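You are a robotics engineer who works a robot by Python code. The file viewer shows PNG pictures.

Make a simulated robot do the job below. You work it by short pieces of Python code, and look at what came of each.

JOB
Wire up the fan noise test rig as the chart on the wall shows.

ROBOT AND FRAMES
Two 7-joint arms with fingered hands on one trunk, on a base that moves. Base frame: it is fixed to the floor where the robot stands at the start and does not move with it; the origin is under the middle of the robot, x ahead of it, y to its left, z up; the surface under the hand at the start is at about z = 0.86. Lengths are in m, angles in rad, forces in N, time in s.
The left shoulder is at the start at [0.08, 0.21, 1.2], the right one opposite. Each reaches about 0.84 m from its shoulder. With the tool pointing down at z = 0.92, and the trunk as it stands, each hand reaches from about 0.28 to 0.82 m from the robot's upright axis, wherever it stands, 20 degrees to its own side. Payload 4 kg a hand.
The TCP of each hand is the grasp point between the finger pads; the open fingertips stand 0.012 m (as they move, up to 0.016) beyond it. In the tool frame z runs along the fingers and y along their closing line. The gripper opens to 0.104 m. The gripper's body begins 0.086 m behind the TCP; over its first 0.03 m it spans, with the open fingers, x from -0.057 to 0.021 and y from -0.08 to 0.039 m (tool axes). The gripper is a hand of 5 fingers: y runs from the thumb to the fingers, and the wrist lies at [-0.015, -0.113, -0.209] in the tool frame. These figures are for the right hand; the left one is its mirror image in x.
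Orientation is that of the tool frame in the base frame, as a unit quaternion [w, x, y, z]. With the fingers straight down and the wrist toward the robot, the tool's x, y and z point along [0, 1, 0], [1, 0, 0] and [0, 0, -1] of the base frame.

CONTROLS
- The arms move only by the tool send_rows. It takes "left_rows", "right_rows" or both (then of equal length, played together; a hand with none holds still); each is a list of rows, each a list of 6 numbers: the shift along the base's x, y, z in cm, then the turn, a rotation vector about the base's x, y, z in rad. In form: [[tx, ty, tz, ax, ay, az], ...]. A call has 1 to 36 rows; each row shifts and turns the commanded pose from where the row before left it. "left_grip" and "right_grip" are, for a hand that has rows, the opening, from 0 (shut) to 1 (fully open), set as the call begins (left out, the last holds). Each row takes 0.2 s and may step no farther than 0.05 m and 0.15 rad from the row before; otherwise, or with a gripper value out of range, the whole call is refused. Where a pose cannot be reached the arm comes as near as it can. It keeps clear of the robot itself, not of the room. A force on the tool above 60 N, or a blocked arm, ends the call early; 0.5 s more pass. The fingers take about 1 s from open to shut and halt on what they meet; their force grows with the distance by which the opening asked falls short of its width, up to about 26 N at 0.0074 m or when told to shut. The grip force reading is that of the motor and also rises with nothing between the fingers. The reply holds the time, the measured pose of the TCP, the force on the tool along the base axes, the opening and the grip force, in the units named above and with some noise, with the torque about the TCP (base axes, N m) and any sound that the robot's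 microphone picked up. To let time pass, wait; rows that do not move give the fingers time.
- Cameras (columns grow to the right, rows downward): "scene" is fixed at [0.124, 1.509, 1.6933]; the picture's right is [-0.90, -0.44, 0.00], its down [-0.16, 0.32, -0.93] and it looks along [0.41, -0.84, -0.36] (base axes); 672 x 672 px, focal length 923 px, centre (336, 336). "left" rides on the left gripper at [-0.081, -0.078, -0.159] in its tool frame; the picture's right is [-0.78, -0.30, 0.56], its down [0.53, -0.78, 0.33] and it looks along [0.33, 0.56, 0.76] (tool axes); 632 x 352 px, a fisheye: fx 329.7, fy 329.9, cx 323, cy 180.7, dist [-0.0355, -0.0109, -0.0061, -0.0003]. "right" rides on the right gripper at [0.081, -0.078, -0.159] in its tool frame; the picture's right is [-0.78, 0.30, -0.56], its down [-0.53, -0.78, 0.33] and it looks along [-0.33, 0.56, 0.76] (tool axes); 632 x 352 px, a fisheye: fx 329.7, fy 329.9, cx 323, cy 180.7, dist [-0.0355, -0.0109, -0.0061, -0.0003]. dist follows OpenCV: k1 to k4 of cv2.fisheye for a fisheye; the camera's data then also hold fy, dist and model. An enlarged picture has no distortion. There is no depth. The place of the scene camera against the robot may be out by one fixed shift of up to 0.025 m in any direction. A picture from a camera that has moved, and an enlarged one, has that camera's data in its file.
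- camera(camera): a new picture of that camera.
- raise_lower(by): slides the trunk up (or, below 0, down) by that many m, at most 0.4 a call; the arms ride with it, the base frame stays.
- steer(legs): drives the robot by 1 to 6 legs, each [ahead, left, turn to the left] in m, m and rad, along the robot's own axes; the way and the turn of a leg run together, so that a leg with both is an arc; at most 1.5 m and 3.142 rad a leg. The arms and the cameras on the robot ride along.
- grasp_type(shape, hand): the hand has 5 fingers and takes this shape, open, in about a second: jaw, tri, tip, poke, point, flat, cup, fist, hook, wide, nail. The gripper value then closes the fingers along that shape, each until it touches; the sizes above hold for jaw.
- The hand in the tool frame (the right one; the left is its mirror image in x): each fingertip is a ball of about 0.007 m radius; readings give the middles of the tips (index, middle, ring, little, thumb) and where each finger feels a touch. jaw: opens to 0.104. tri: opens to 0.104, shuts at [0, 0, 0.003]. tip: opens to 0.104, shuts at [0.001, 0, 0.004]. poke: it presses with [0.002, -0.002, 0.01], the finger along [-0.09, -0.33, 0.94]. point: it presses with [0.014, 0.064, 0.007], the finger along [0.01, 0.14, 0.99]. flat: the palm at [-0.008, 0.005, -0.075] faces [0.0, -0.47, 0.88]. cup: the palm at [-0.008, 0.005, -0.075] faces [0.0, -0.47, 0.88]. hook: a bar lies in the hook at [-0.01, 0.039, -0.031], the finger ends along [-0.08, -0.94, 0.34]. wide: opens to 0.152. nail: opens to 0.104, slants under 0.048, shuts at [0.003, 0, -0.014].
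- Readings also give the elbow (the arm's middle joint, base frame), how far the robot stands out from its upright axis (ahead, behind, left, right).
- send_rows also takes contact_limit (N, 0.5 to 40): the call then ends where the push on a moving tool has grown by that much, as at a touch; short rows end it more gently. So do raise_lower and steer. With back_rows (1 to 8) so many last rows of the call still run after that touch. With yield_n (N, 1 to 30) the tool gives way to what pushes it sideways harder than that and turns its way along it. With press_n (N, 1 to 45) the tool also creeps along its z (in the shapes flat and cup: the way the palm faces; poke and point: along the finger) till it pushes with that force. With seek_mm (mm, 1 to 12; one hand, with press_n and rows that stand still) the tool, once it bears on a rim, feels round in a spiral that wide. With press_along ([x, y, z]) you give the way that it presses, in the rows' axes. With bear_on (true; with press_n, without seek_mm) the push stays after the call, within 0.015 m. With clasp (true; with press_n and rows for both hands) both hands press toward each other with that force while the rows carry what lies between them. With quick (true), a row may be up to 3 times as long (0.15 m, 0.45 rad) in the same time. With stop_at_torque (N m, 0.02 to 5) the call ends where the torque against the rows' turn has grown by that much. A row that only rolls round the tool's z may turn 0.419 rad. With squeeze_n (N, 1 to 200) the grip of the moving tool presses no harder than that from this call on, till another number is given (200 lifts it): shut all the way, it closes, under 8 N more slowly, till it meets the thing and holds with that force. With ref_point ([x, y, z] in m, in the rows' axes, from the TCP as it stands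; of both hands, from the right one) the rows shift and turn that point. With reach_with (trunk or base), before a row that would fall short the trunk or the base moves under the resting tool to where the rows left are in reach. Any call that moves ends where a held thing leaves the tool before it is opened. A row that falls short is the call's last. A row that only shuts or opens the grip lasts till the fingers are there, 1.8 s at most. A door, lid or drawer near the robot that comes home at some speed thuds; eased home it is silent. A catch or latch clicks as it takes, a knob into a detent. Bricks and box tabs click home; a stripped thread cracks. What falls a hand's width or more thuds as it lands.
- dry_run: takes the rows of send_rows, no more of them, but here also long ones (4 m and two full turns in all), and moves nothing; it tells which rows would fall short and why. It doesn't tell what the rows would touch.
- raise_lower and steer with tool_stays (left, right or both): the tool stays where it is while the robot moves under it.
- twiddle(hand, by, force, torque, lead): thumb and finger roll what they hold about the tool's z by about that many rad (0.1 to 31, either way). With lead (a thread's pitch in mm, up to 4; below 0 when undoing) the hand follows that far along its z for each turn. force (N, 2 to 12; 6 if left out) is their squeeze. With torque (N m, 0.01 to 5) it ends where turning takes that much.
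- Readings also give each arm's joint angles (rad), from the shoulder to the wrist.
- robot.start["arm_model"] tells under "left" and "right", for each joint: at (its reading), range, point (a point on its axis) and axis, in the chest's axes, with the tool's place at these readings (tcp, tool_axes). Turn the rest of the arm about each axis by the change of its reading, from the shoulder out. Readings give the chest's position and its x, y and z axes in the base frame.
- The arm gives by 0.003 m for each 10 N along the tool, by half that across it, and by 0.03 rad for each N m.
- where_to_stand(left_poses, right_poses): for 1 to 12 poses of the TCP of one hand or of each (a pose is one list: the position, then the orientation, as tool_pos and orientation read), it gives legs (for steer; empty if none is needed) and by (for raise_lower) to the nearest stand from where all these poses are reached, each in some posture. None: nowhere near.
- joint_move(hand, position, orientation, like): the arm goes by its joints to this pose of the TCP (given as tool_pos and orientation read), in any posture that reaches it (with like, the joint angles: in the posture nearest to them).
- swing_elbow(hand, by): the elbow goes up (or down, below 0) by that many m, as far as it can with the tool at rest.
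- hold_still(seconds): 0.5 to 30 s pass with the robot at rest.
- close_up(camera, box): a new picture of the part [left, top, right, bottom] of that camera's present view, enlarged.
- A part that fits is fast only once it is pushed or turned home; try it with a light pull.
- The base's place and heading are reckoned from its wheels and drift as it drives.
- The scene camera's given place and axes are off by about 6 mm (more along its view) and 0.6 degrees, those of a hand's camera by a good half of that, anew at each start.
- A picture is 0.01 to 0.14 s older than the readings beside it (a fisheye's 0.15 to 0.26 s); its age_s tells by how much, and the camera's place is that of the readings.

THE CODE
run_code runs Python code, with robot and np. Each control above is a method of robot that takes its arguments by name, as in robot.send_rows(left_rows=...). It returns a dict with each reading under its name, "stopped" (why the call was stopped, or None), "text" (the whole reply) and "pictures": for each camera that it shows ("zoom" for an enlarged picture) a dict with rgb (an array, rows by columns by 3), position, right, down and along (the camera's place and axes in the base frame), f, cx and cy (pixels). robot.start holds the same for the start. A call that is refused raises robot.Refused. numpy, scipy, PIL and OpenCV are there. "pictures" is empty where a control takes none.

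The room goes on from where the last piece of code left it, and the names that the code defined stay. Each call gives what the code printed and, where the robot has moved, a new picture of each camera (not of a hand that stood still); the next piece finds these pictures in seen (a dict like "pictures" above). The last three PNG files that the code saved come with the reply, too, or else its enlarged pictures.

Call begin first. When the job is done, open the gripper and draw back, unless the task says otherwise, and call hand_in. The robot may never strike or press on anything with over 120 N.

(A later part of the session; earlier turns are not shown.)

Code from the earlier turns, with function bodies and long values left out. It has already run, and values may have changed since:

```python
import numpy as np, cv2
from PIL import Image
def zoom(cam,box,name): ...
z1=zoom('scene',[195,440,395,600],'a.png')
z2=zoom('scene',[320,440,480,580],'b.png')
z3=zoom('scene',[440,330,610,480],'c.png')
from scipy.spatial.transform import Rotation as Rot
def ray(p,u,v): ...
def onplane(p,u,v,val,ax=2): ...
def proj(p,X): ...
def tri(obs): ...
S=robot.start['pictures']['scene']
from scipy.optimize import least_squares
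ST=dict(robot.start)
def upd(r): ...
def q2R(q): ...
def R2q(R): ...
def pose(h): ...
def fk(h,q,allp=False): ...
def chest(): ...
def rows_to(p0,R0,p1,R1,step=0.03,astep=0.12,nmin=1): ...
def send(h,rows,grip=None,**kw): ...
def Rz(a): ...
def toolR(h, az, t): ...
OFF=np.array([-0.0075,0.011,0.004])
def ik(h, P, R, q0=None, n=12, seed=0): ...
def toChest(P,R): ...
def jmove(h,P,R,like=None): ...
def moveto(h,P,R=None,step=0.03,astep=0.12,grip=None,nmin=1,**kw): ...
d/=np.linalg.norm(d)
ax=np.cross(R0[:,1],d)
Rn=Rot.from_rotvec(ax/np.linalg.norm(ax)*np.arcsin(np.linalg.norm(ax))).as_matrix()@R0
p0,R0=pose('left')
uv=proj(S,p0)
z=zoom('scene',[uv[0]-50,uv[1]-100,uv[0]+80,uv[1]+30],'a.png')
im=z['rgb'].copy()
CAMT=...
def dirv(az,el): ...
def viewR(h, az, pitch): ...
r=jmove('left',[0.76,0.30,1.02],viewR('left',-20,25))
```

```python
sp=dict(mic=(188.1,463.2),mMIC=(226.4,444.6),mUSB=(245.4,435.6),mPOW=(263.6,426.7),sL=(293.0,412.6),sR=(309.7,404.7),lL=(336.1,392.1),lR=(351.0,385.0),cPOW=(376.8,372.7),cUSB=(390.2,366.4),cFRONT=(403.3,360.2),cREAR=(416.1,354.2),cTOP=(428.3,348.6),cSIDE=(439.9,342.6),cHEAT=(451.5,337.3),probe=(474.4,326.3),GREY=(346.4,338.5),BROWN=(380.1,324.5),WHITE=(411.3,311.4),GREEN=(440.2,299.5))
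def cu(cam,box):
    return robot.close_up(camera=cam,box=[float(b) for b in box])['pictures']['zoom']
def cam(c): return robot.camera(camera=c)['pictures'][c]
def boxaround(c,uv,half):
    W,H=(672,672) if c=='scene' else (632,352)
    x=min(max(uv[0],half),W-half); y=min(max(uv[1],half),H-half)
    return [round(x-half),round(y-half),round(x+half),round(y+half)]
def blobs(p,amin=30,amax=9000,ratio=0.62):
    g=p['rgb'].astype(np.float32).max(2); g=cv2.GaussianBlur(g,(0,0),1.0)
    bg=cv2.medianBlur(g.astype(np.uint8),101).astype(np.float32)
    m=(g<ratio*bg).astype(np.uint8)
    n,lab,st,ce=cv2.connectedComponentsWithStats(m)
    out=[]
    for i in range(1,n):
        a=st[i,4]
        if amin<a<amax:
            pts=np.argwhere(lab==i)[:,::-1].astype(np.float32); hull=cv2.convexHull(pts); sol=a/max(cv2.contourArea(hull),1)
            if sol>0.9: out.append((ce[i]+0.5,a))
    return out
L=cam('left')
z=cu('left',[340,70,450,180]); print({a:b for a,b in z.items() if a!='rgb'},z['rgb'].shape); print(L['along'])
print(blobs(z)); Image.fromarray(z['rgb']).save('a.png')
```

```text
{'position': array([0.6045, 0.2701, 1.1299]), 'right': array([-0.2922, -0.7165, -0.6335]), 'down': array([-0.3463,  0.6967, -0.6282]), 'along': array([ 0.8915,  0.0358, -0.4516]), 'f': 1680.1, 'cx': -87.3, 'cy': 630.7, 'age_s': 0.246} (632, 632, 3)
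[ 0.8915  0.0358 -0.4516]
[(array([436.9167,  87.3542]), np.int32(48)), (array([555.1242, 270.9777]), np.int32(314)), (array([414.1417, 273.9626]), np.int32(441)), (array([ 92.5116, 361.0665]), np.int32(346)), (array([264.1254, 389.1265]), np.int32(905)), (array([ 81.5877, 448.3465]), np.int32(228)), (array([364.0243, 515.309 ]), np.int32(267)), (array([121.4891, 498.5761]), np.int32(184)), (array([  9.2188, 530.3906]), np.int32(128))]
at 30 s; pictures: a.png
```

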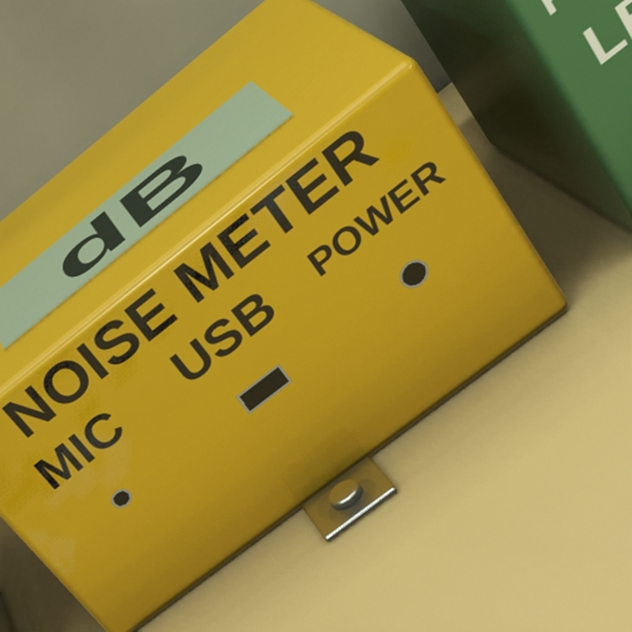

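```python
OBS=[]  # (name, cam, picture(no rgb), u, v, tool pos, tool R)
def slim(p): return {a:b for a,b in p.items() if a!='rgb'}
def addobs(n,c,p,uv):
    OBS.append((n,c,slim(p),float(uv[0]),float(uv[1]),pose(c) if c!='scene' else None))
for n,uv in dict(mMIC=(121.49,498.58),mUSB=(264.13,389.13),mPOW=(414.14,273.96)).items(): addobs(n,'left',z,uv)
for n in ['mMIC','mUSB','mPOW']:
    o=[x for x in OBS if x[0]==n][0]
    print(n,tri([(o[2],o[3],o[4]),(S,*sp[n])]))
r=moveto('left',[0.74,0.46,1.02],viewR('left',-40,25))
```

```text
mMIC (array([0.9903, 0.2254, 0.9049]), [0.013395717534223936, 0.013395717534223918])
mUSB (array([0.9755, 0.1818, 0.9069]), [0.013384220354758234, 0.01338422035475811])
mPOW (array([0.9602, 0.1394, 0.9098]), [0.013076663523130118, 0.013076663523129901])
at 31 s; pictures: scene, left
```

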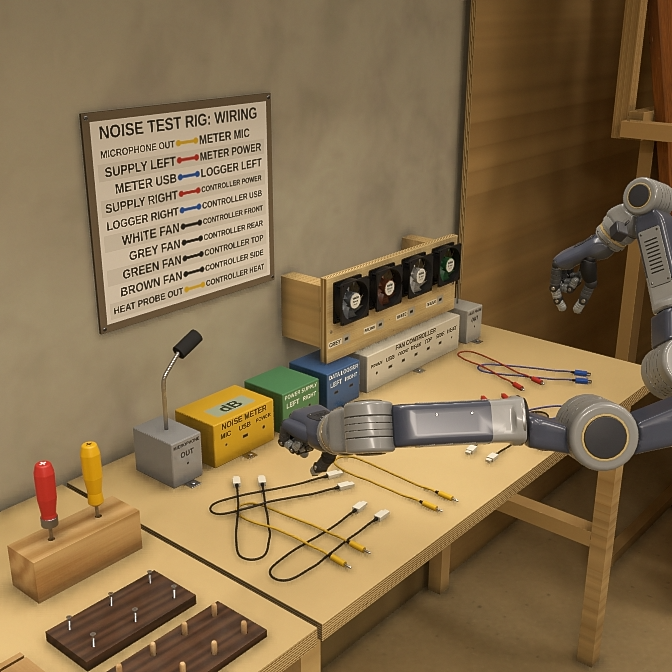

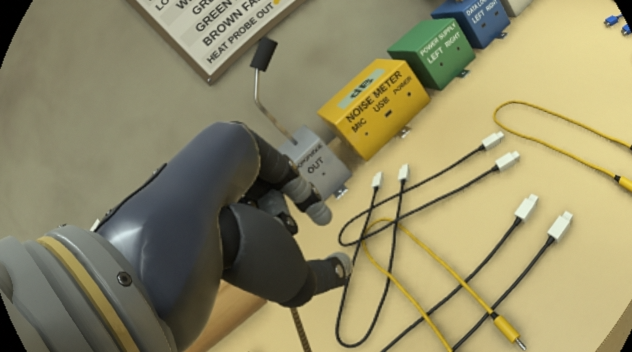

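```python
L=cam('left'); z=cu('left',[335,60,445,170]); B=blobs(z)
def conv(p1,uv,p2):
    o,d=ray(p1,*uv); return proj(p2,p2['position']+d)
X={}
for n,uv in dict(mMIC=(366,133),mUSB=(388,114),mPOW=(409,94)).items():
    g=conv(L,uv,z); b=min(B,key=lambda b:np.linalg.norm(b[0]-g)); print(n,g,b); addobs(n,'left',z,b[0])
    X[n],e=tri([(o[2],o[3],o[4]) for o in OBS if o[0]==n]); print(X[n],e)
    o,d=ray(S,*sp[n]); print('scene miss',(np.eye(3)-np.outer(d,d))@(X[n]-o))
```

```text
mMIC [160.5441 440.0163] (array([165.1522, 445.7236]), np.int32(161))
[1.0327 0.2175 0.8949] [0.0014158121826157583, 0.00141581218261596]
scene miss [0.0328 0.012  0.0161]
mUSB [279.6747 336.3249] (array([283.3274, 334.9579]), np.int32(736))
[1.0215 0.1684 0.8944] [0.001378913882035601, 0.0013789138820355876]
scene miss [0.0335 0.0116 0.0162]
mPOW [400.3394 220.9114] (array([402.4606, 223.3121]), np.int32(330))
[1.0102 0.1191 0.8939] [0.0013513921668306267, 0.0013513921668309467]
scene miss [0.034  0.0114 0.0159]
at 31 s; pictures: 042_zoom.png
```

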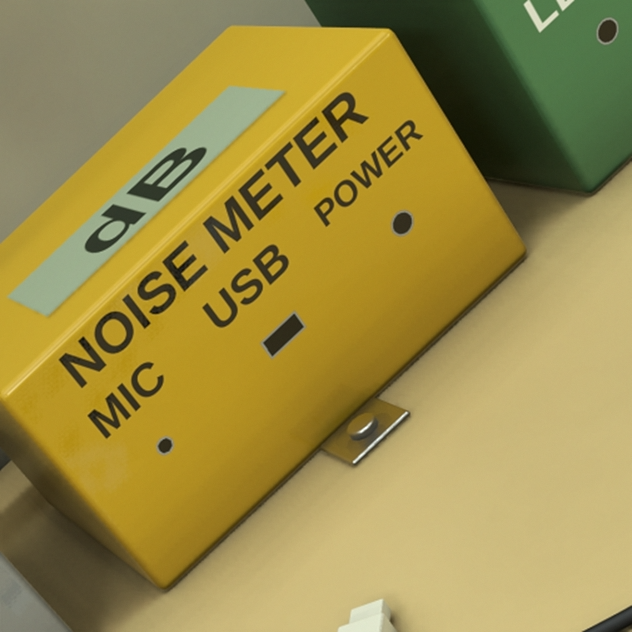

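```python
def tiny(): Image.fromarray(np.zeros((8,8,3),np.uint8)).save('t.png')
S1=dict(slim(S)); S1['position']=S['position']+[0.0334,0.0117,0.016]
SK={}
for n in sp:
    if n.isupper(): continue
    SK[n]=onplane(S1,*sp[n],0.8945)
A=np.array([SK[n] for n in SK]); dv=A[0]-A[-1]; dv/=np.linalg.norm(dv); un=np.array([dv[1],-dv[0],0]); print(np.degrees(np.arctan2(un[1],un[0])))
for n in sp:
    if n.isupper():
        o,d=ray(S1,*sp[n]); SK[n]=o+d*((A.mean(0)-o)@un)/(d@un)
for n in SK: print(n,SK[n],round(SK[n]@un,4),round(SK[n]@dv,4))
SIZE=dict(mic=4.2,mMIC=4.2,cHEAT=4.2,probe=4.2,mPOW=6.2,sL=6.2,sR=6.2,cPOW=6.2)
def area_mm(n):
    if n in SIZE: return np.pi*SIZE[n]**2/4
    return 12.8*5.3 if n in('mUSB','lL','lR','cUSB') else 10*6
def survey(c,names=None,tol=0.012,half=52,pts=None,ret=False):
    pts=pts or SK
    L=cam(c); found={}; todo=[]
    for n in (names or pts):
        uv=proj(L,pts[n]); W,H=(672,672) if c=='scene' else (632,352)
        if (pts[n]-L['position'])@L['along']>0 and 20<uv[0]<W-20 and 14<uv[1]<H-14: todo.append((n,uv))
    ims=[]
    while todo:
        c0=todo[0][1]; grp=[t for t in todo if np.abs(t[1]-c0).max()<1.4*half]
        u=np.array([t[1] for t in grp]); ce=(u.min(0)+u.max(0))/2
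        grp=[t for t in todo if np.abs(t[1]-ce).max()<0.75*half] or [todo[0]]
        if todo[0][0] not in [g[0] for g in grp]: grp=[todo[0]]; ce=c0
        z=cu(c,boxaround(c,ce,half)); B=blobs(z); im=z['rgb'].copy()
        for n,_ in grp:
            g=proj(z,pts[n]); dist=np.linalg.norm(pts[n]-z['position']); sc=z['f']/((pts[n]-z['position'])@z['along'])
            cosv=abs((pts[n]-z['position'])@un)/dist; ea=area_mm(n)*1e-6*sc*sc*cosv*dist/((pts[n]-z['position'])@z['along'])
            cand=[b for b in B if np.linalg.norm(b[0]-g)<tol*sc and 0.55<b[1]/ea<1.6]
            cv2.circle(im,(int(g[0]),int(g[1])),3,(0,0,255),-1)
            if cand:
                b=min(cand,key=lambda b:np.linalg.norm(b[0]-g)); found[n]=(slim(z),b[0],b[1]/ea); cv2.circle(im,(int(b[0][0]),int(b[0][1])),2,(255,0,0),-1)
        ims.append(im); gn=[g[0] for g in grp]; todo=[t for t in todo if t[0] not in gn]
    return (found,ims) if ret else found
def rec(c,**kw):
    f=survey(c,**kw)
    for n,(z,uv,a) in f.items(): addobs(n,c,z,uv)
    print(c,{n:round(float(v[2]),2) for n,v in f.items()})
OBS=[o for o in OBS[:3]]
rec('left')
r=moveto('left',[0.72,0.12,1.02],viewR('left',-35,25)); rec('left')
tiny()
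```

```text
-14.569048707553442
mic [1.0568 0.3089 0.8945] 0.9451 0.5648
mMIC [1.0337 0.2167 0.8945] 0.9459 0.4698
mUSB [1.021  0.169  0.8945] 0.9457 0.4204
mPOW [1.009  0.1204 0.8945] 0.9463 0.3703
sL [0.988  0.0387 0.8945] 0.9465 0.286
sR [ 0.9752 -0.0096  0.8945] 0.9462 0.236
lL [ 0.9541 -0.0904  0.8945] 0.9462 0.1526
lR [ 0.9417 -0.1381  0.8945] 0.9461 0.1032
cPOW [ 0.919  -0.2249  0.8945] 0.946 0.0135
cUSB [ 0.9064 -0.2718  0.8945] 0.9456 -0.035
cFRONT [ 0.8939 -0.3193  0.8945] 0.9454 -0.0842
cREAR [ 0.881  -0.3669  0.8945] 0.945 -0.1335
cTOP [ 0.8681 -0.413   0.8945] 0.9441 -0.1814
cSIDE [ 0.8571 -0.4624  0.8945] 0.9458 -0.232
cHEAT [ 0.844  -0.509   0.8945] 0.9449 -0.2803
probe [ 0.8182 -0.6088  0.8945] 0.9451 -0.3834
GREY [ 0.9454 -0.1218  1.0077] 0.9456 0.1199
BROWN [ 0.9165 -0.2329  1.0073] 0.9456 0.0052
WHITE [ 0.8876 -0.3443  1.0073] 0.9456 -0.1099
GREEN [ 0.8586 -0.4557  1.0066] 0.9456 -0.2251
left {'mic': 1.01, 'mMIC': 1.26, 'mUSB': 1.16, 'mPOW': 1.15, 'sL': 0.9, 'sR': 0.87, 'lL': 0.85}
left {'sL': 0.96, 'sR': 0.96, 'lL': 0.93, 'lR': 0.93, 'cPOW': 1.16, 'cUSB': 1.13, 'cFRONT': 1.15, 'cREAR': 1.14, 'cTOP': 1.13}
at 34 s; pictures: scene, left, t.png
```

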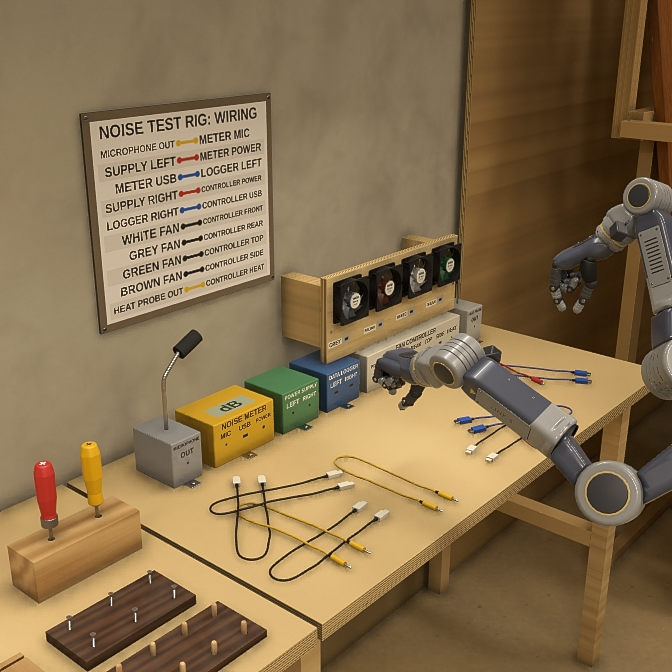

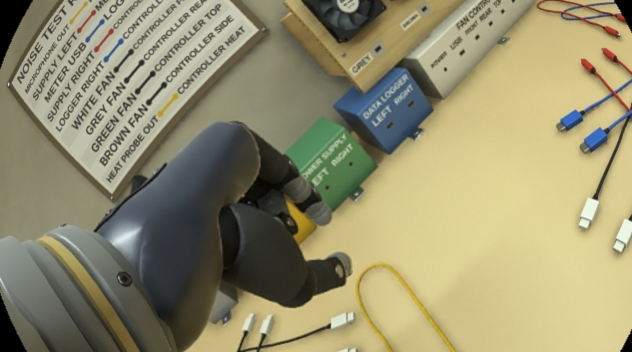

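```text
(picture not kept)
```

```python
L=cam('left')
for n,uv in dict(GREY=(377,49),BROWN=(428,8)).items():
    Xx,e=tri([(L,*uv),(S1,*sp[n])]); print(n,Xx,e,Xx@un,Xx@dv)
    if n=='GREY': uf=Xx@un
for n in sp:
    if n.isupper():
        o,d=ray(S1,*sp[n]); SK[n]=o+d*(uf-o@un)/(d@un); print(n,SK[n],SK[n]@dv)
rec('left',names=['GREY','BROWN'])
r=jmove('right',[0.62,-0.42,1.08],viewR('right',-10,25)); rec('right'); tiny()
```

```text
GREY [ 0.97   -0.1739  0.9883] [0.002595795842497349, 0.002595795842497265] 0.9825337357613544 0.07570884687306433
BROWN [ 0.949  -0.3102  0.9798] [0.003287859914422157, 0.0032878599144222486] 0.9964860748316111 -0.061540607370753654
GREY [ 0.9701 -0.1734  0.9857] 0.07625031132341174
BROWN [ 0.9403 -0.2879  0.9853] -0.04212947516773317
WHITE [ 0.9105 -0.4028  0.9852] -0.1608403481151843
GREEN [ 0.8806 -0.5178  0.9846] -0.27963784755139254
left {'GREY': 1.16}
margin 0.7 [ 0.57  0.87 -0.08  1.51  0.35 -1.31 -0.21]
right {'lL': 0.75, 'lR': 0.66, 'cPOW': 1.2, 'cUSB': 1.18, 'cFRONT': 1.22, 'cREAR': 1.2, 'GREY': 1.18, 'BROWN': 1.24, 'WHITE': 1.16}
at 36 s; pictures: scene, right, t.png
```

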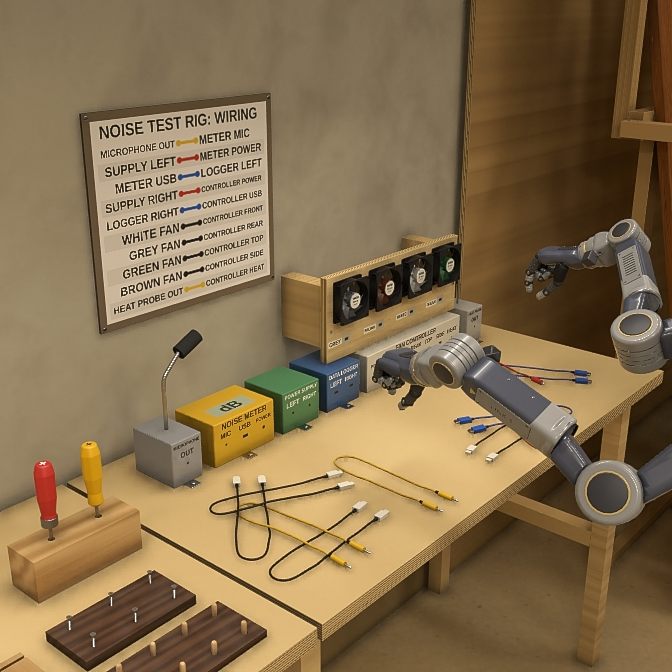

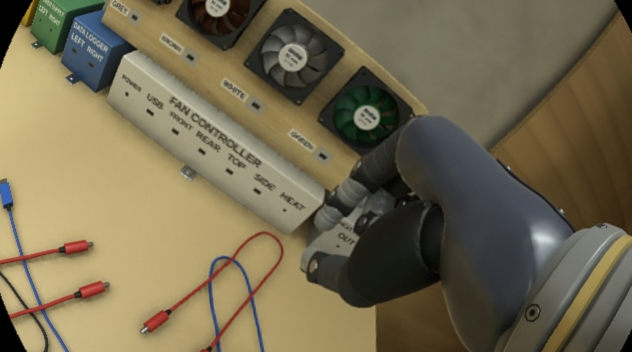

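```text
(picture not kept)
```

```python
rec('right',names=['cTOP','cSIDE','cHEAT','probe','GREEN'],tol=0.022)
r=moveto('right',[0.66,-0.52,1.05],viewR('right',-35,25)); rec('right',tol=0.022)
r=moveto('right',[0.72,-0.22,1.02],viewR('right',-45,15)); rec('right',tol=0.022)
tiny()
```

```text
right {'cTOP': 1.2, 'cSIDE': 1.19, 'cHEAT': 1.29, 'probe': 1.12, 'GREEN': 1.16}
right {'cFRONT': 1.16, 'cREAR': 1.14, 'cTOP': 1.13, 'cSIDE': 1.15, 'cHEAT': 1.23, 'probe': 1.09, 'BROWN': 1.21, 'WHITE': 1.17, 'GREEN': 1.14}
right {'lL': 0.91, 'lR': 0.87, 'cPOW': 1.17, 'cUSB': 1.15, 'cFRONT': 1.17, 'cREAR': 1.16, 'cTOP': 1.15, 'cSIDE': 1.14, 'GREEN': 1.21, 'GREY': 1.18, 'BROWN': 1.16, 'WHITE': 1.13}
at 41 s; pictures: scene, right, t.png
```

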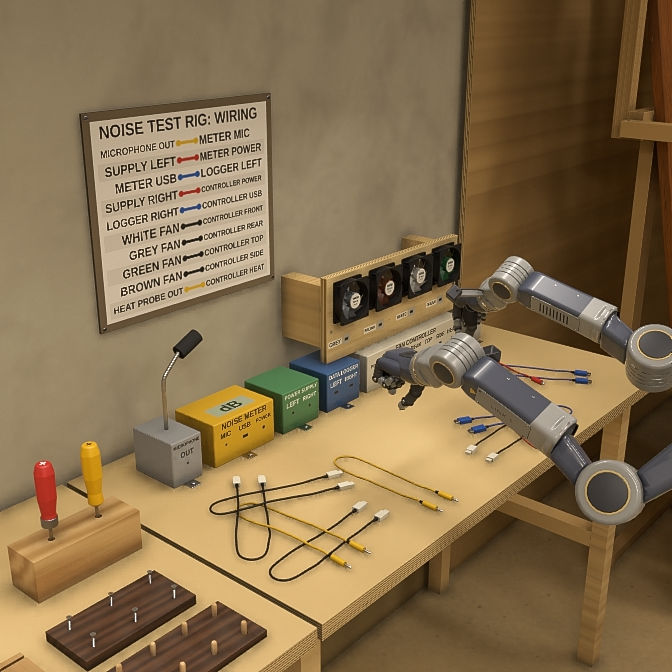

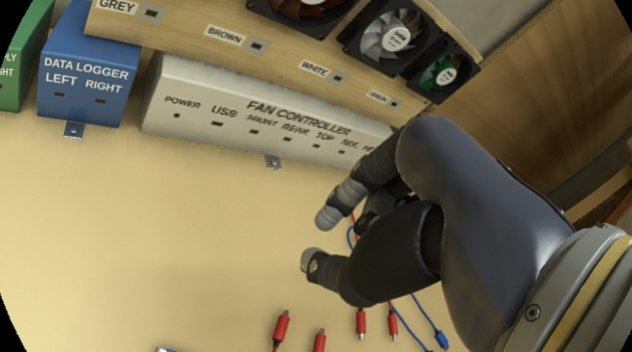

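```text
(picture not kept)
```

```python
ez=np.array([0,0,1.]); AZ=np.degrees(np.arctan2(un[1],un[0]))
def Bp(u,v,z): return u*un+v*dv+z*ez
def toB(P): return np.array([P@un,P@dv,P[2]])
r=jmove('right',Bp(0.76,-0.25,1.0),toolR('right',AZ,45)); rec('right',tol=0.022)
r=jmove('left',Bp(0.72,0.45,1.0),toolR('left',AZ,45)); rec('left',tol=0.022)
tiny()
```

```text
margin 1.04 [-0.28  1.06  0.95  1.13 -1.31 -0.97  1.61]
right {'cTOP': 1.17, 'cSIDE': 1.17, 'cHEAT': 1.25, 'probe': 1.08, 'WHITE': 1.18, 'GREEN': 1.16}
margin 0.59 [-0.26  1.2   0.67  0.62 -1.12 -0.85  1.64]
left {'mic': 0.95, 'mMIC': 1.19, 'mUSB': 1.1, 'mPOW': 1.11}
at 46 s; pictures: scene, right, left, t.png
```

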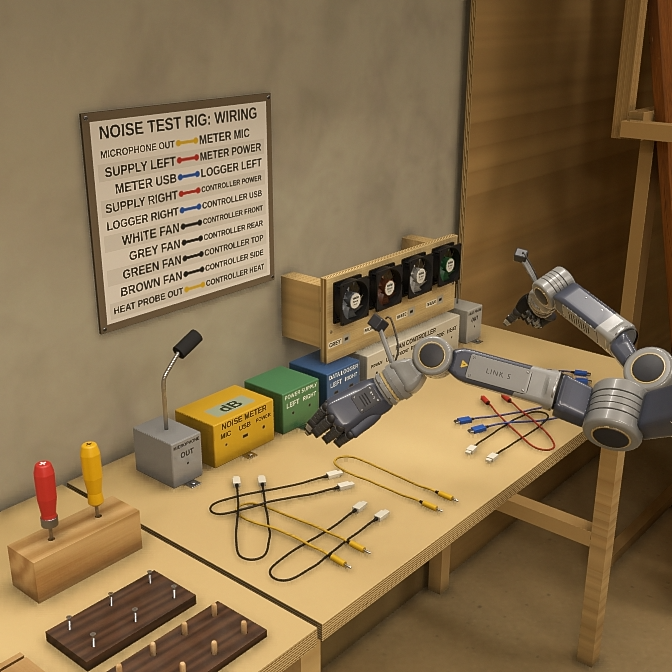

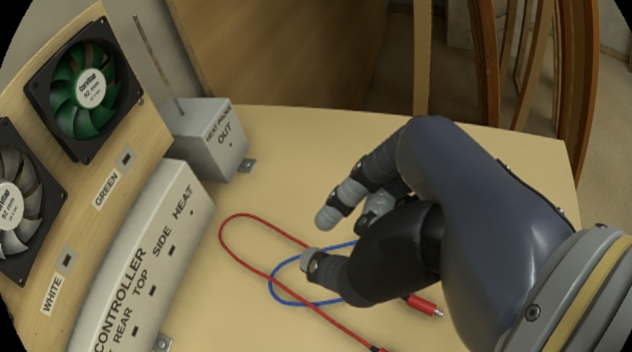

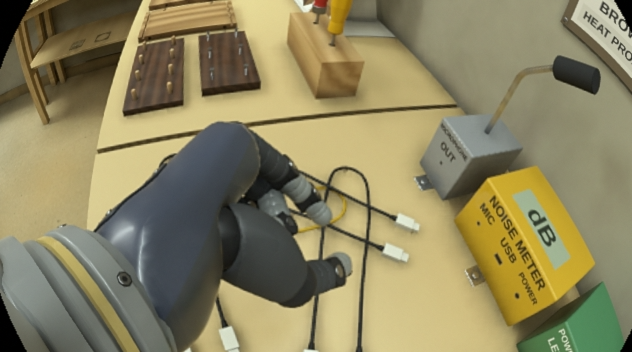

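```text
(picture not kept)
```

```python
def rec_scene(names=None):
    L=S; found={}
    for n in (names or sp):
        z=cu('scene',boxaround('scene',sp[n],56)); g=conv(S,sp[n],z); B=[b for b in blobs(z) if np.linalg.norm(b[0]-g)<8]
        if B: addobs(n,'scene',z,B[0][0]); found[n]=(B[0][0]-g).round(1)
    print(found.keys())
rec_scene()
def camM(p): return np.column_stack([p['right'],p['down'],p['along']])
def corr(p,par):
    q=dict(p); M=camM(p); q['position']=np.array(p['position'])+M@par[3:6]
    M2=M@Rot.from_rotvec(par[:3]).as_matrix(); q['right'],q['down'],q['along']=M2.T; return q
names=list(SK); cams=['left','right','scene']
def bundle(OBS):
    def f(x):
        par={c:x[6*i:6*i+6] for i,c in enumerate(cams)}; P=x[18:].reshape(-1,3); res=[]
        for n,c,p,u,v,_ in OBS:
            q=corr(p,par[c]); Xp=P[names.index(n)]; e=(proj(q,Xp)-[u,v])/q['f']*((Xp-q['position'])@q['along'])
            res+=list(e/(0.0002 if c=='scene' else 0.0005))
        for c in cams: res+=list(par[c][:3]/(0.01 if c=='scene' else 0.006))+list(par[c][3:]/(0.02 if c=='scene' else 0.004))
        return np.array(res)
    x0=np.r_[np.zeros(18),np.array([SK[n] for n in names]).ravel()]
    s=least_squares(f,x0,loss='soft_l1',x_scale=0.01); return s,f
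s,f=bundle(OBS)
PAR={c:s.x[6*i:6*i+6] for i,c in enumerate(cams)}; print(PAR)
res=f(s.x)[:2*len(OBS)].reshape(-1,2)
for c in cams: print(c,np.sqrt((res[[o[1]==c for o in OBS]]**2).mean()),np.abs(res[[o[1]==c for o in OBS]]).max())
cov=np.linalg.inv(s.jac.T@s.jac); print(np.sqrt(np.diag(cov))[:21])
for i,n in enumerate(names): SK[n]=s.x[18+3*i:21+3*i]; print(n,toB(SK[n]),sum(o[0]==n for o in OBS))
tiny()
```

```text
dict_keys(['mic', 'mMIC', 'mUSB', 'mPOW', 'sL', 'sR', 'lL', 'lR', 'cPOW', 'cHEAT', 'probe', 'GREY', 'WHITE', 'GREEN'])
{'left': array([ 0.0203, -0.0035, -0.0056,  0.0036,  0.0126, -0.0042]), 'right': array([-0.0079,  0.0004, -0.0069, -0.0029, -0.0015,  0.0027]), 'scene': array([ 0.0144, -0.0045, -0.0003, -0.0201,  0.0089, -0.0158])}
left 0.8301261823736634 2.8035541045073153
right 0.6148309690515761 2.632256576621321
scene 0.29233982924836494 0.7598837923661329
[0.0044 0.004  0.0012 0.0021 0.0022 0.0015 0.0017 0.0017 0.0014 0.0008 0.0008 0.0006 0.0034 0.0042 0.0041 0.0088 0.0069 0.0067 0.001  0.0006 0.0011]
mic [0.9364 0.5653 0.8948] 3
mMIC [0.9377 0.4696 0.8952] 4
mUSB [0.9382 0.4194 0.8955] 4
mPOW [0.9385 0.3695 0.8959] 4
sL [0.9401 0.2835 0.8958] 3
sR [0.9406 0.2333 0.8961] 3
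lL [0.9416 0.1478 0.8965] 5
lR [0.9421 0.0977 0.8968] 4
cPOW [0.9428 0.0076 0.8976] 4
cUSB [ 0.9422 -0.0425  0.8988] 3
cFRONT [ 0.9426 -0.0926  0.8992] 4
cREAR [ 0.9425 -0.1423  0.8998] 4
cTOP [ 0.9425 -0.1917  0.9006] 5
cSIDE [ 0.9432 -0.2412  0.9006] 4
cHEAT [ 0.9449 -0.2913  0.8994] 4
probe [ 0.945  -0.3949  0.9007] 4
GREY [0.977  0.0731 0.9897] 4
BROWN [ 0.9781 -0.0472  0.9901] 3
WHITE [ 0.9786 -0.1663  0.9912] 5
GREEN [ 0.9791 -0.2854  0.9921] 5
at 46 s; pictures: t.png
```

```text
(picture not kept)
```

```python
low=[n for n in names if not n.isupper()]; fans=[n for n in names if n.isupper()]
def mk(x):
    v=x[:20]; du,dz=x[20:22]
    return {n:np.array([0.942+(du if n in fans else 0),v[i],0.897+(dz if n in fans else 0)]) for i,n in enumerate(names)}
RB=np.column_stack([un,dv,ez])
def bundle2(OBS,free=True):
    def f(x):
        P=mk(x); par={c:x[22+6*i:28+6*i] for i,c in enumerate(cams)}; W={c:x[40+6*i:46+6*i] for i,c in enumerate(cams[:2])}; W['scene']=np.zeros(6); res=[]
        if not free: W['right']=W['left']
        for n,c,p,u,v,_ in OBS:
            q=corr(p,par[c]); c0=np.array([0.942,0.1,0.897]); Xp=RB@(Rot.from_rotvec(W[c][:3]).apply(P[n]-c0)+c0+W[c][3:])
            e=(proj(q,Xp)-[u,v])/q['f']*((Xp-q['position'])@q['along'])
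            res+=list(e/(0.0002 if c=='scene' else 0.0005))
        for c in cams: res+=list(par[c][:3]/(0.02 if c=='scene' else 0.006))+list(par[c][3:]/(0.04 if c=='scene' else 0.004))
        res+=list(x[40:52]/0.02); res+=[(x[7]-0.0977)/1e-4]
        return np.array(res)
    x0=np.r_[[toB(SK[n])[1] for n in names],0.036,0.092,np.zeros(30)]
    s=least_squares(f,x0,x_scale=0.01); return s,f
for free in [True,False]:
    s,f=bundle2(OBS,free); res=f(s.x)[:2*len(OBS)].reshape(-1,2); print('cost',s.cost)
    for c in cams: print(c,np.sqrt((res[[o[1]==c for o in OBS]]**2).mean()),np.abs(res[[o[1]==c for o in OBS]]).max())
    print(s.x[:22]);print(s.x[22:52].reshape(-1,6))
print(ST['chest axes'],ST['robot x, y, heading'])
zoom('left',[280,170,390,280],'a.png');zoom('right',[270,180,380,290],'b.png')
```

```text
cost 47.18216333623941
left 0.9258671784565293 2.261181944445236
right 0.3778236468906384 1.1709754347828643
scene 0.4894433949270755 1.1300925717693573
[ 0.5633  0.4679  0.4177  0.3677  0.2826  0.2326  0.1476  0.0977  0.0078 -0.0421 -0.0919 -0.1418 -0.1915 -0.2413 -0.2912 -0.3959  0.0725 -0.0474 -0.1666
 -0.2862  0.0345  0.0923]
[[ 0.0236  0.0008 -0.0051  0.0019  0.0145 -0.0042]
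 [-0.0015 -0.0072 -0.0018  0.0004  0.0014  0.0018]
 [ 0.0079  0.0033  0.0045 -0.0353 -0.0042 -0.0097]
 [-0.0103 -0.0033  0.0007 -0.0041  0.0012  0.0015]
 [ 0.0028  0.0024  0.0153 -0.0039  0.0006  0.0045]]
cost 66.73196148488908
left 1.0025494906738528 2.4964657638425005
right 0.7442901163803561 2.2060133999899647
scene 0.6765894799672997 1.3934489984257343
[ 0.5645  0.4689  0.4186  0.3685  0.2832  0.2332  0.1479  0.0977  0.0075 -0.0428 -0.0927 -0.1426 -0.1922 -0.2418 -0.2913 -0.3955  0.072  -0.0484 -0.1675
 -0.2868  0.0351  0.0923]
[[ 0.0185 -0.0057 -0.0053  0.0044  0.0119 -0.0051]
 [-0.0059 -0.0019 -0.0063 -0.002  -0.0006  0.0023]
 [ 0.0066  0.0004  0.0047 -0.0296 -0.0074 -0.019 ]
 [-0.0073 -0.0009  0.0072 -0.0009  0.0007  0.0006]
 [ 0.      0.      0.      0.      0.      0.    ]]
[[1.0, 0.0, 0.0053], [0.0, 1.0, -0.0088], [-0.0053, 0.0088, 0.9999]] [0.003, 0.0008, 0.001]
at 46 s; pictures: a.png, b.png
```

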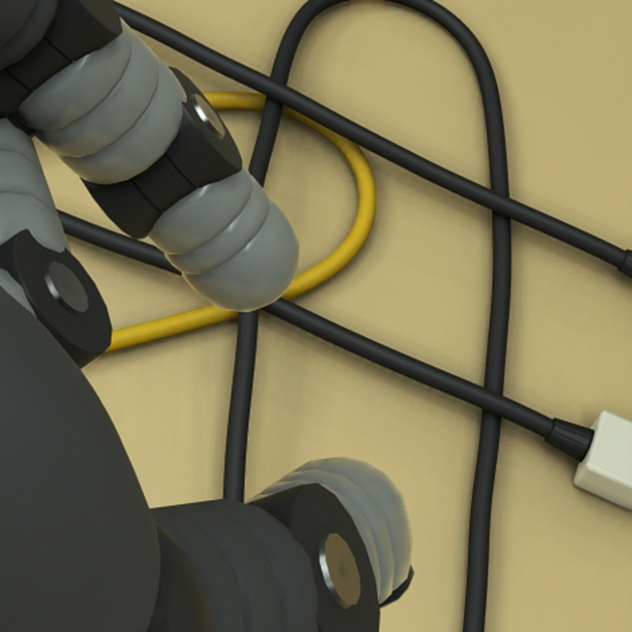

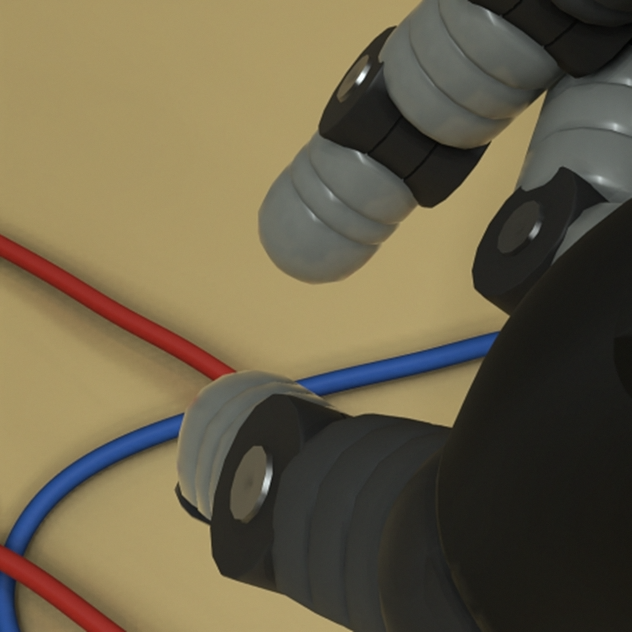

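```python
r=upd(robot.hold_still(seconds=0.5))
for c,box,ob in [('left',[280,170,390,280],(247,260)),('right',[270,180,380,290],(311,230))]:
    z=cu(c,box); p,R=pose(c); ft=np.array(ST[c+'_fingertips'])
    print(c,ft[0],ft[4],'obs',ob,'raw',proj(z,p+R@ft[0]),proj(z,p+R@ft[4]),'corr',proj(corr(z,PAR[c]),p+R@ft[0]),proj(corr(z,PAR[c]),p+R@ft[4]), z['f']/0.2/1000)
    print(R.T@(z['position']-p),(R.T@camM(z)).T)
tiny()
```

```text
left [-0.0002  0.0177  0.0042] [ 0.0005 -0.0185  0.0029] obs (247, 260) raw [227.4299 261.0585] [318.6319 562.9468] corr [202.4293 183.5531] [286.7686 467.9197] 9.032999999999998
[-0.0817 -0.078  -0.1566] [[-0.7768 -0.2946  0.5564]
 [ 0.5336 -0.7775  0.3331]
 [ 0.3344  0.5556  0.7611]]
right [0.0005 0.0123 0.0034] [ 0.0003 -0.0132  0.0032] obs (311, 230) raw [294.8371 228.0843] [223.8035 436.036 ] corr [318.5266 230.0271] [247.1341 441.1923] 8.975499999999998
[ 0.0796 -0.0798 -0.1584] [[-0.777   0.2968 -0.5551]
 [-0.5355 -0.7753  0.3349]
 [-0.331   0.5575  0.7614]]
at 47 s; pictures: scene, t.png
```

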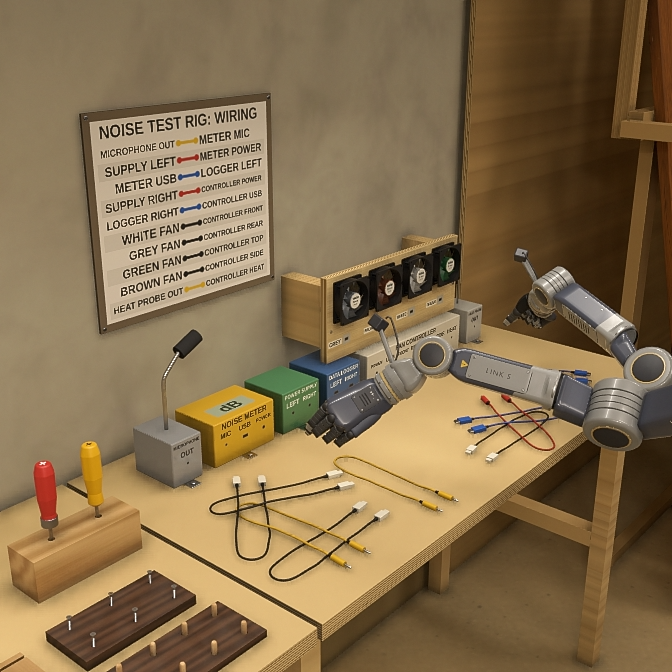

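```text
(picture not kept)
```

```python
last=None
for i,o in enumerate(OBS):
    if o[1]=='scene': continue
    p,R=o[5]; key=(o[1],tuple(o[2]['position']))
    if key!=last: print(o[1],o[0],p,R.T@(o[2]['position']-p),(R.T@o[2]['along']),o[2]['age_s'],res[i])
    last=key
```

```text
left mMIC [0.7608 0.2997 1.0203] [-0.0799 -0.0773 -0.158 ] [0.3319 0.5558 0.7621] 0.246 [1.5967 2.3127]
left mic [0.7467 0.4008 1.0195] [-0.082  -0.0773 -0.1582] [0.3367 0.5563 0.7597] 0.252 [ 0.1414 -1.1863]
left sL [0.7187 0.1184 1.0221] [-0.0809 -0.079  -0.1575] [0.334  0.5571 0.7602] 0.246 [-0.9894 -0.0619]
right lL [ 0.6197 -0.4192  1.0805] [ 0.0813 -0.079  -0.1585] [-0.3339  0.5552  0.7617] 0.228 [0.0039 0.3076]
right cFRONT [ 0.6615 -0.5194  1.0472] [ 0.0823 -0.0789 -0.1591] [-0.334   0.5558  0.7612] 0.21 [0.3285 0.2715]
right lL [ 0.7178 -0.2219  1.0214] [ 0.0802 -0.0793 -0.1584] [-0.3332  0.5545  0.7625] 0.208 [-1.2341  0.1586]
right cTOP [ 0.6723 -0.4341  1.0007] [ 0.08   -0.0794 -0.1584] [-0.3331  0.556   0.7616] 0.204 [ 0.7862 -0.6182]
left mic [0.8099 0.2554 1.0006] [-0.081  -0.0777 -0.1579] [0.3346 0.5545 0.7619] 0.259 [ 2.4965 -0.2132]
at 47 s; pictures: none, as the robot has not moved
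```

```python
FT=[]
for c,box,ob in [('left',[280,170,390,280],(248,260)),('right',[270,180,380,290],(311,230))]:
    z=cu(c,box); M=camM(z); A_=CAMT[c]
    Mt=np.column_stack([A_['r'],A_['d'],A_['a']])
    ps=[(o[5][1].T@(o[2]['position']-o[5][0]),o[5][1].T@camM(o[2])) for o in OBS if o[1]==c]
    A_['p0']=np.mean([a[0] for a in ps],0); A_['M0']=Rot.from_matrix(np.array([a[1] for a in ps])).mean().as_matrix(); print(c,A_['p0'],A_['M0'].T)
    zt=dict(slim(z)); zt['position']=A_['p0']; zt['right'],zt['down'],zt['along']=A_['M0'].T
    FT.append((c,zt,np.array(ST[c+'_fingertips'][0]),ob))
keys=[]
for o in OBS:
    k=(o[1],tuple(np.round(o[2]['position'],2)))
    if o[1]!='scene' and k not in keys: keys.append(k)
def bundle3():
    def f(x):
        P=mk(x); par={c:x[22+6*i:28+6*i] for i,c in enumerate(cams)}; W=x[40:46]; E=x[46:].reshape(-1,6); res=[]
        c0=np.array([0.942,0.1,0.897]); RW=Rot.from_rotvec(W[:3])
        for n,c,p,u,v,_ in OBS:
            pp=par[c]+(0 if c=='scene' else E[keys.index((c,tuple(np.round(p['position'],2))))])
            q=corr(p,pp); Xp=RB@(RW.apply(P[n]-c0)+c0+W[3:])
            e=(proj(q,Xp)-[u,v])/q['f']*((Xp-q['position'])@q['along'])
            res+=list(e/0.00015)
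        for c,zt,ft,ob in FT: res+=list((proj(corr(zt,par[c]),ft)-ob)/9.0/0.8)
        for c in cams: res+=list(par[c][:3]/(0.01 if c=='scene' else 0.005))+list(par[c][3:]/(0.02 if c=='scene' else 0.003))
        res+=list(E[:,:3].ravel()/0.002)+list(E[:,3:].ravel()/0.0008)
        res+=list(W/0.02); res+=[(x[7]-0.0977)/1e-4]
        return np.array(res)
    x0=np.r_[[toB(SK[n])[1] for n in names],0.036,0.092,np.zeros(24+6*len(keys))]
    s=least_squares(f,x0,x_scale=0.01); return s,f
s,f=bundle3(); res=f(s.x); print(s.cost,np.sqrt((res[:2*len(OBS)]**2).mean()),res[2*len(OBS):2*len(OBS)+4])
print(s.x[:22]);print(s.x[22:].reshape(-1,6)); tiny()
```

```text
left [-0.0811 -0.0781 -0.1578] [[-0.7754 -0.2961  0.5577]
 [ 0.5354 -0.7765  0.3323]
 [ 0.3347  0.5563  0.7606]]
right [ 0.081  -0.0791 -0.1586] [[-0.7766  0.2962 -0.556 ]
 [-0.5344 -0.7772  0.3324]
 [-0.3336  0.5552  0.7618]]
29.4562645435018 0.3011495797502036 [ 0.2452 -1.2496  0.4057 -0.5956]
[ 0.5625  0.4675  0.4175  0.3676  0.2826  0.2326  0.1477  0.0977  0.0077 -0.0423 -0.0923 -0.1423 -0.1922 -0.2422 -0.2923 -0.3972  0.0727 -0.0474 -0.1673
 -0.2872  0.035   0.092 ]
[[ 0.0037  0.0033  0.0016 -0.0019  0.0012 -0.0079]
 [-0.0002 -0.0024 -0.0016 -0.0011  0.0009  0.0003]
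 [ 0.0068 -0.0035 -0.0045 -0.0215 -0.0088 -0.0054]
 [-0.      0.      0.0137 -0.0026  0.0016  0.0042]
 [-0.0023 -0.0003 -0.0014 -0.0001  0.0006  0.0002]
 [ 0.0018 -0.0008 -0.0027 -0.0003 -0.0005 -0.0004]
 [-0.0023 -0.0021 -0.0018 -0.      0.0002  0.0002]
 [ 0.0002 -0.0004 -0.0008 -0.0001  0.0001  0.0004]
 [-0.0004  0.0003  0.0006  0.0011  0.0002 -0.0007]
 [-0.0003 -0.0002 -0.     -0.0009 -0.0001  0.0003]
 [-0.     -0.0005  0.     -0.0005  0.0003  0.    ]
 [ 0.0021  0.0034  0.0063  0.0001  0.0007 -0.0006]]
at 47 s; pictures: t.png
```

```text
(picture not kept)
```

```python
PAR={c:s.x[22+6*i:28+6*i].copy() for i,c in enumerate(cams)}
W=s.x[40:46]; P=mk(s.x); c0=np.array([0.942,0.1,0.897])
SK={n:RB@(Rot.from_rotvec(W[:3]).apply(P[n]-c0)+c0+W[3:]) for n in names}
AZ=AZ+np.degrees(W[2]); un=dirv(AZ,0); dv=np.cross(ez,un); print(AZ)
SKB={n:toB(SK[n]) for n in names}
for n in names: print(n,SKB[n])
SC=corr(slim(S),PAR['scene'])
def cz(z,c): return corr(z,PAR[c])
PL=dict(A1=(z1,(140,207),(139,190)),A2=(z1,(224,203),(223,187)),B1=(z1,(462,184),(495,178)),B2=(z1,(501,221),(535,216)),C1=(z1,(550,293),(573,279)),C2=(z1,(624,321),(648,308)),
 Y1a=(z1,(546,427),(590,446)),Y1b=(z1,(482,473),(524,496)),Y2a=(z2,(528,279),(582,298)),Y2b=(z2,(461,319),(516,341)),
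 R1a=(z3,(383,240),(412,253)),R1b=(z3,(309,263),(333,277)),U1a=(z3,(556,209),(596,214)),U1b=(z3,(560,240),(600,244)),R2a=(z3,(178,317),(162,301)),R2b=(z3,(261,307),(243,293)),
 U2a=(z3,(103,395),(55,402)),U2b=(z3,(152,429),(110,438)),D1=(z3,(124,510),(110,526)),D2=(z3,(205,542),(190,557)))
for n,(z,a,b) in PL.items():
    A=toB(onplane(cz(z,'scene'),*a,0.867));B=toB(onplane(cz(z,'scene'),*b,0.867)); d=B-A
    print(n,A[:2],round(np.degrees(np.arctan2(d[1],d[0]))),round(np.linalg.norm(d),4))
for uv in [(322,627),(570,440),(662,372),(505,332),(66,483),(137,531)]: print(uv,toB(onplane(SC,*uv,0.861)))
def topview(p,u0,u1,v0,v1,z=0.865,res=0.001):
    us=np.arange(u1,u0,-res); vs=np.arange(v1,v0,-res); V,U=np.meshgrid(vs,us)
    X=U[...,None]*un+V[...,None]*dv+z*ez
    return warp(p,X)
def warp(p,X):
    c=(X-p['position'])@camM(p)
    if p.get('model')=='fisheye':
        r=np.hypot(c[...,0],c[...,1]); th=np.arctan2(r,c[...,2]); k=p['dist']; td=th*(1+k[0]*th**2+k[1]*th**4+k[2]*th**6+k[3]*th**8)
        mx=p['cx']+p['f']*td*c[...,0]/r; my=p['cy']+p['fy']*td*c[...,1]/r; mx[th>1.2]=-10
    else:
        mx=p['cx']+p['f']*c[...,0]/c[...,2]; my=p['cy']+p['f']*c[...,1]/c[...,2]
    return cv2.remap(p['rgb'],(mx-0.5).astype(np.float32),(my-0.5).astype(np.float32),cv2.INTER_LINEAR)
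def grid(im,u1,v1,res,step=0.1):
    im=im.copy(); H,Wd=im.shape[:2]
    for u in np.arange(np.floor(u1/step)*step,u1-H*res,-step):
        y=int(round((u1-u)/res)); cv2.line(im,(0,y),(12,y),(255,255,255),1); cv2.putText(im,'%.2f'%u,(14,y+4),0,0.35,(255,255,255),1)
    for v in np.arange(np.floor(v1/step)*step,v1-Wd*res,-step):
        x=int(round((v1-v)/res)); cv2.line(im,(x,H-12),(x,H),(255,255,255),1); cv2.putText(im,'%.2f'%v,(x-14,H-15),0,0.35,(255,255,255),1)
    return im
Image.fromarray(grid(topview(corr(S,PAR['scene']),0.42,1.0,-0.6,0.75,res=0.0012),1.0,0.75,0.0012)).save('a.png')
```

```text
-13.78631784706549
mic [0.9407 0.5513 0.9012]
mMIC [0.9407 0.4563 0.9012]
mUSB [0.9407 0.4063 0.9012]
mPOW [0.9407 0.3564 0.9012]
sL [0.9407 0.2714 0.9012]
sR [0.9407 0.2214 0.9012]
lL [0.9407 0.1365 0.9012]
lR [0.9407 0.0865 0.9012]
cPOW [ 0.9407 -0.0035  0.9012]
cUSB [ 0.9407 -0.0535  0.9012]
cFRONT [ 0.9407 -0.1035  0.9012]
cREAR [ 0.9407 -0.1535  0.9012]
cTOP [ 0.9407 -0.2035  0.9012]
cSIDE [ 0.9407 -0.2534  0.9012]
cHEAT [ 0.9407 -0.3035  0.9012]
probe [ 0.9407 -0.4084  0.9013]
GREY [0.9757 0.0615 0.9932]
BROWN [ 0.9757 -0.0587  0.9932]
WHITE [ 0.9757 -0.1785  0.9932]
GREEN [ 0.9757 -0.2985  0.9932]
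A1 [0.8697 0.4995] -42 0.0188
A2 [0.8383 0.4668] -44 0.0177
B1 [0.7541 0.3667] -119 0.0194
B2 [0.7119 0.3838] -123 0.0191
C1 [0.6455 0.4239] -91 0.0185
C2 [0.6    0.4205] -95 0.0179
Y1a [0.5699 0.52  ] -177 0.0259
Y1b [0.5686 0.5689] 177 0.0265
Y2a [0.5517 0.2955] -176 0.0258
Y2b [0.5546 0.3404] -179 0.027
R1a [ 0.6842 -0.2719] 165 0.0228
R1b [ 0.6999 -0.2145] 157 0.022
U1a [ 0.6294 -0.3804] -159 0.023
U1b [ 0.6063 -0.3391] -154 0.0225
R2a [ 0.7171 -0.1017] -35 0.0222
R2b [ 0.6892 -0.1434] -30 0.0201
U2a [0.6943 0.0091] 58 0.0277
U2b [0.6531 0.0267] 65 0.0254
D1 [0.6152 0.1127] 102 0.0192
D2 [0.5673 0.1155] 98 0.0181
(322, 627) [0.4874 0.7007 0.861 ]
(570, 440) [ 0.4924 -0.0595  0.861 ]
(662, 372) [ 0.4921 -0.5248  0.861 ]
(505, 332) [ 0.9147 -0.5202  0.861 ]
(66, 483) [1.1096 0.6985 0.861 ]
(137, 531) [0.8837 0.7149 0.861 ]
at 47 s; pictures: a.png
```

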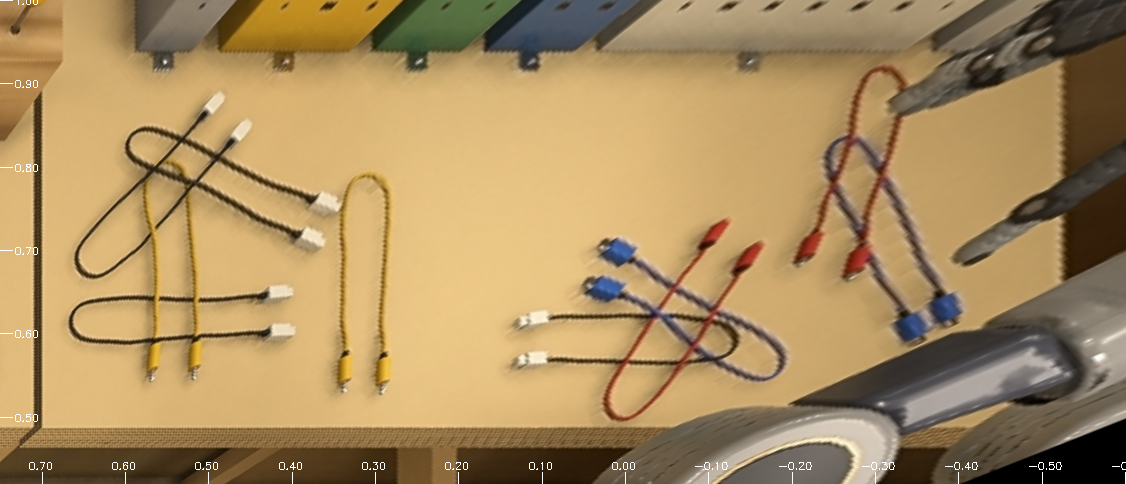

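```python
D=[]
for i in range(10):
    r=upd(robot.hold_still(seconds=0.5)); L=cam('left')
    D.append(np.r_[pose('left')[0],L['position'],L['along'],r['left_contact_force']])
D=np.array(D); print(D); print(D.std(0)); tiny()
```

```text
[[ 0.8086  0.2544  1.      0.7374  0.1925  1.1685  0.4333  0.4606 -0.7746  0.1     0.7    -0.5   ]
 [ 0.8086  0.2544  1.      0.7374  0.1925  1.1685  0.4333  0.4606 -0.7746 -0.5    -0.2    -0.4   ]
 [ 0.8086  0.2544  1.0001  0.7374  0.1925  1.1685  0.4334  0.4606 -0.7746  0.1     0.1     0.3   ]
 [ 0.8086  0.2544  1.      0.7374  0.1925  1.1685  0.4334  0.4606 -0.7746 -0.1    -0.6    -0.4   ]
 [ 0.8086  0.2544  1.      0.7374  0.1925  1.1685  0.4334  0.4606 -0.7746  0.2     0.8     0.3   ]
 [ 0.8086  0.2544  1.      0.7374  0.1925  1.1685  0.4334  0.4606 -0.7746 -0.1    -0.1    -0.8   ]
 [ 0.8086  0.2544  1.      0.7374  0.1925  1.1685  0.4334  0.4606 -0.7746  0.5    -0.5    -0.3   ]
 [ 0.8086  0.2544  1.      0.7374  0.1925  1.1685  0.4334  0.4606 -0.7746  0.6     0.6     0.3   ]
 [ 0.8086  0.2544  1.      0.7374  0.1925  1.1685  0.4334  0.4606 -0.7746 -0.9     0.1    -0.2   ]
 [ 0.8086  0.2544  1.      0.7374  0.1925  1.1685  0.4334  0.4606 -0.7746  0.7     0.7     0.2   ]]
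[0.     0.     0.     0.     0.     0.     0.     0.     0.     0.4695 0.4903 0.3775]
at 52 s; pictures: scene, t.png
```

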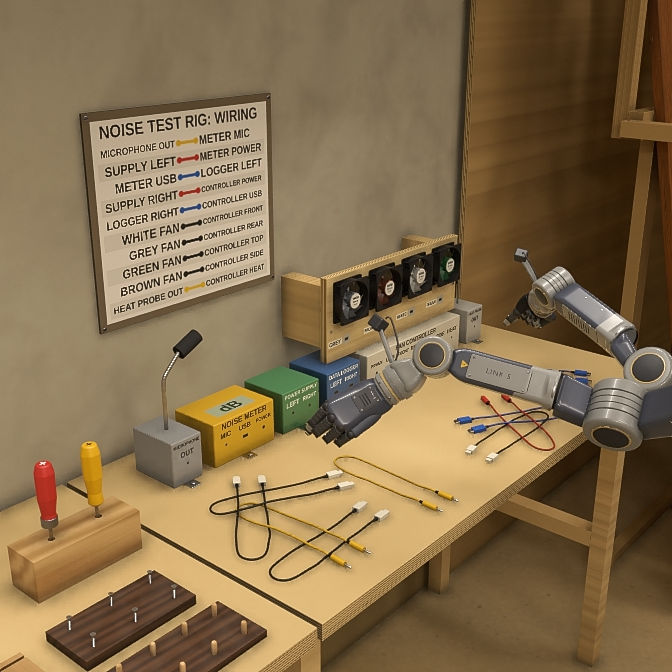

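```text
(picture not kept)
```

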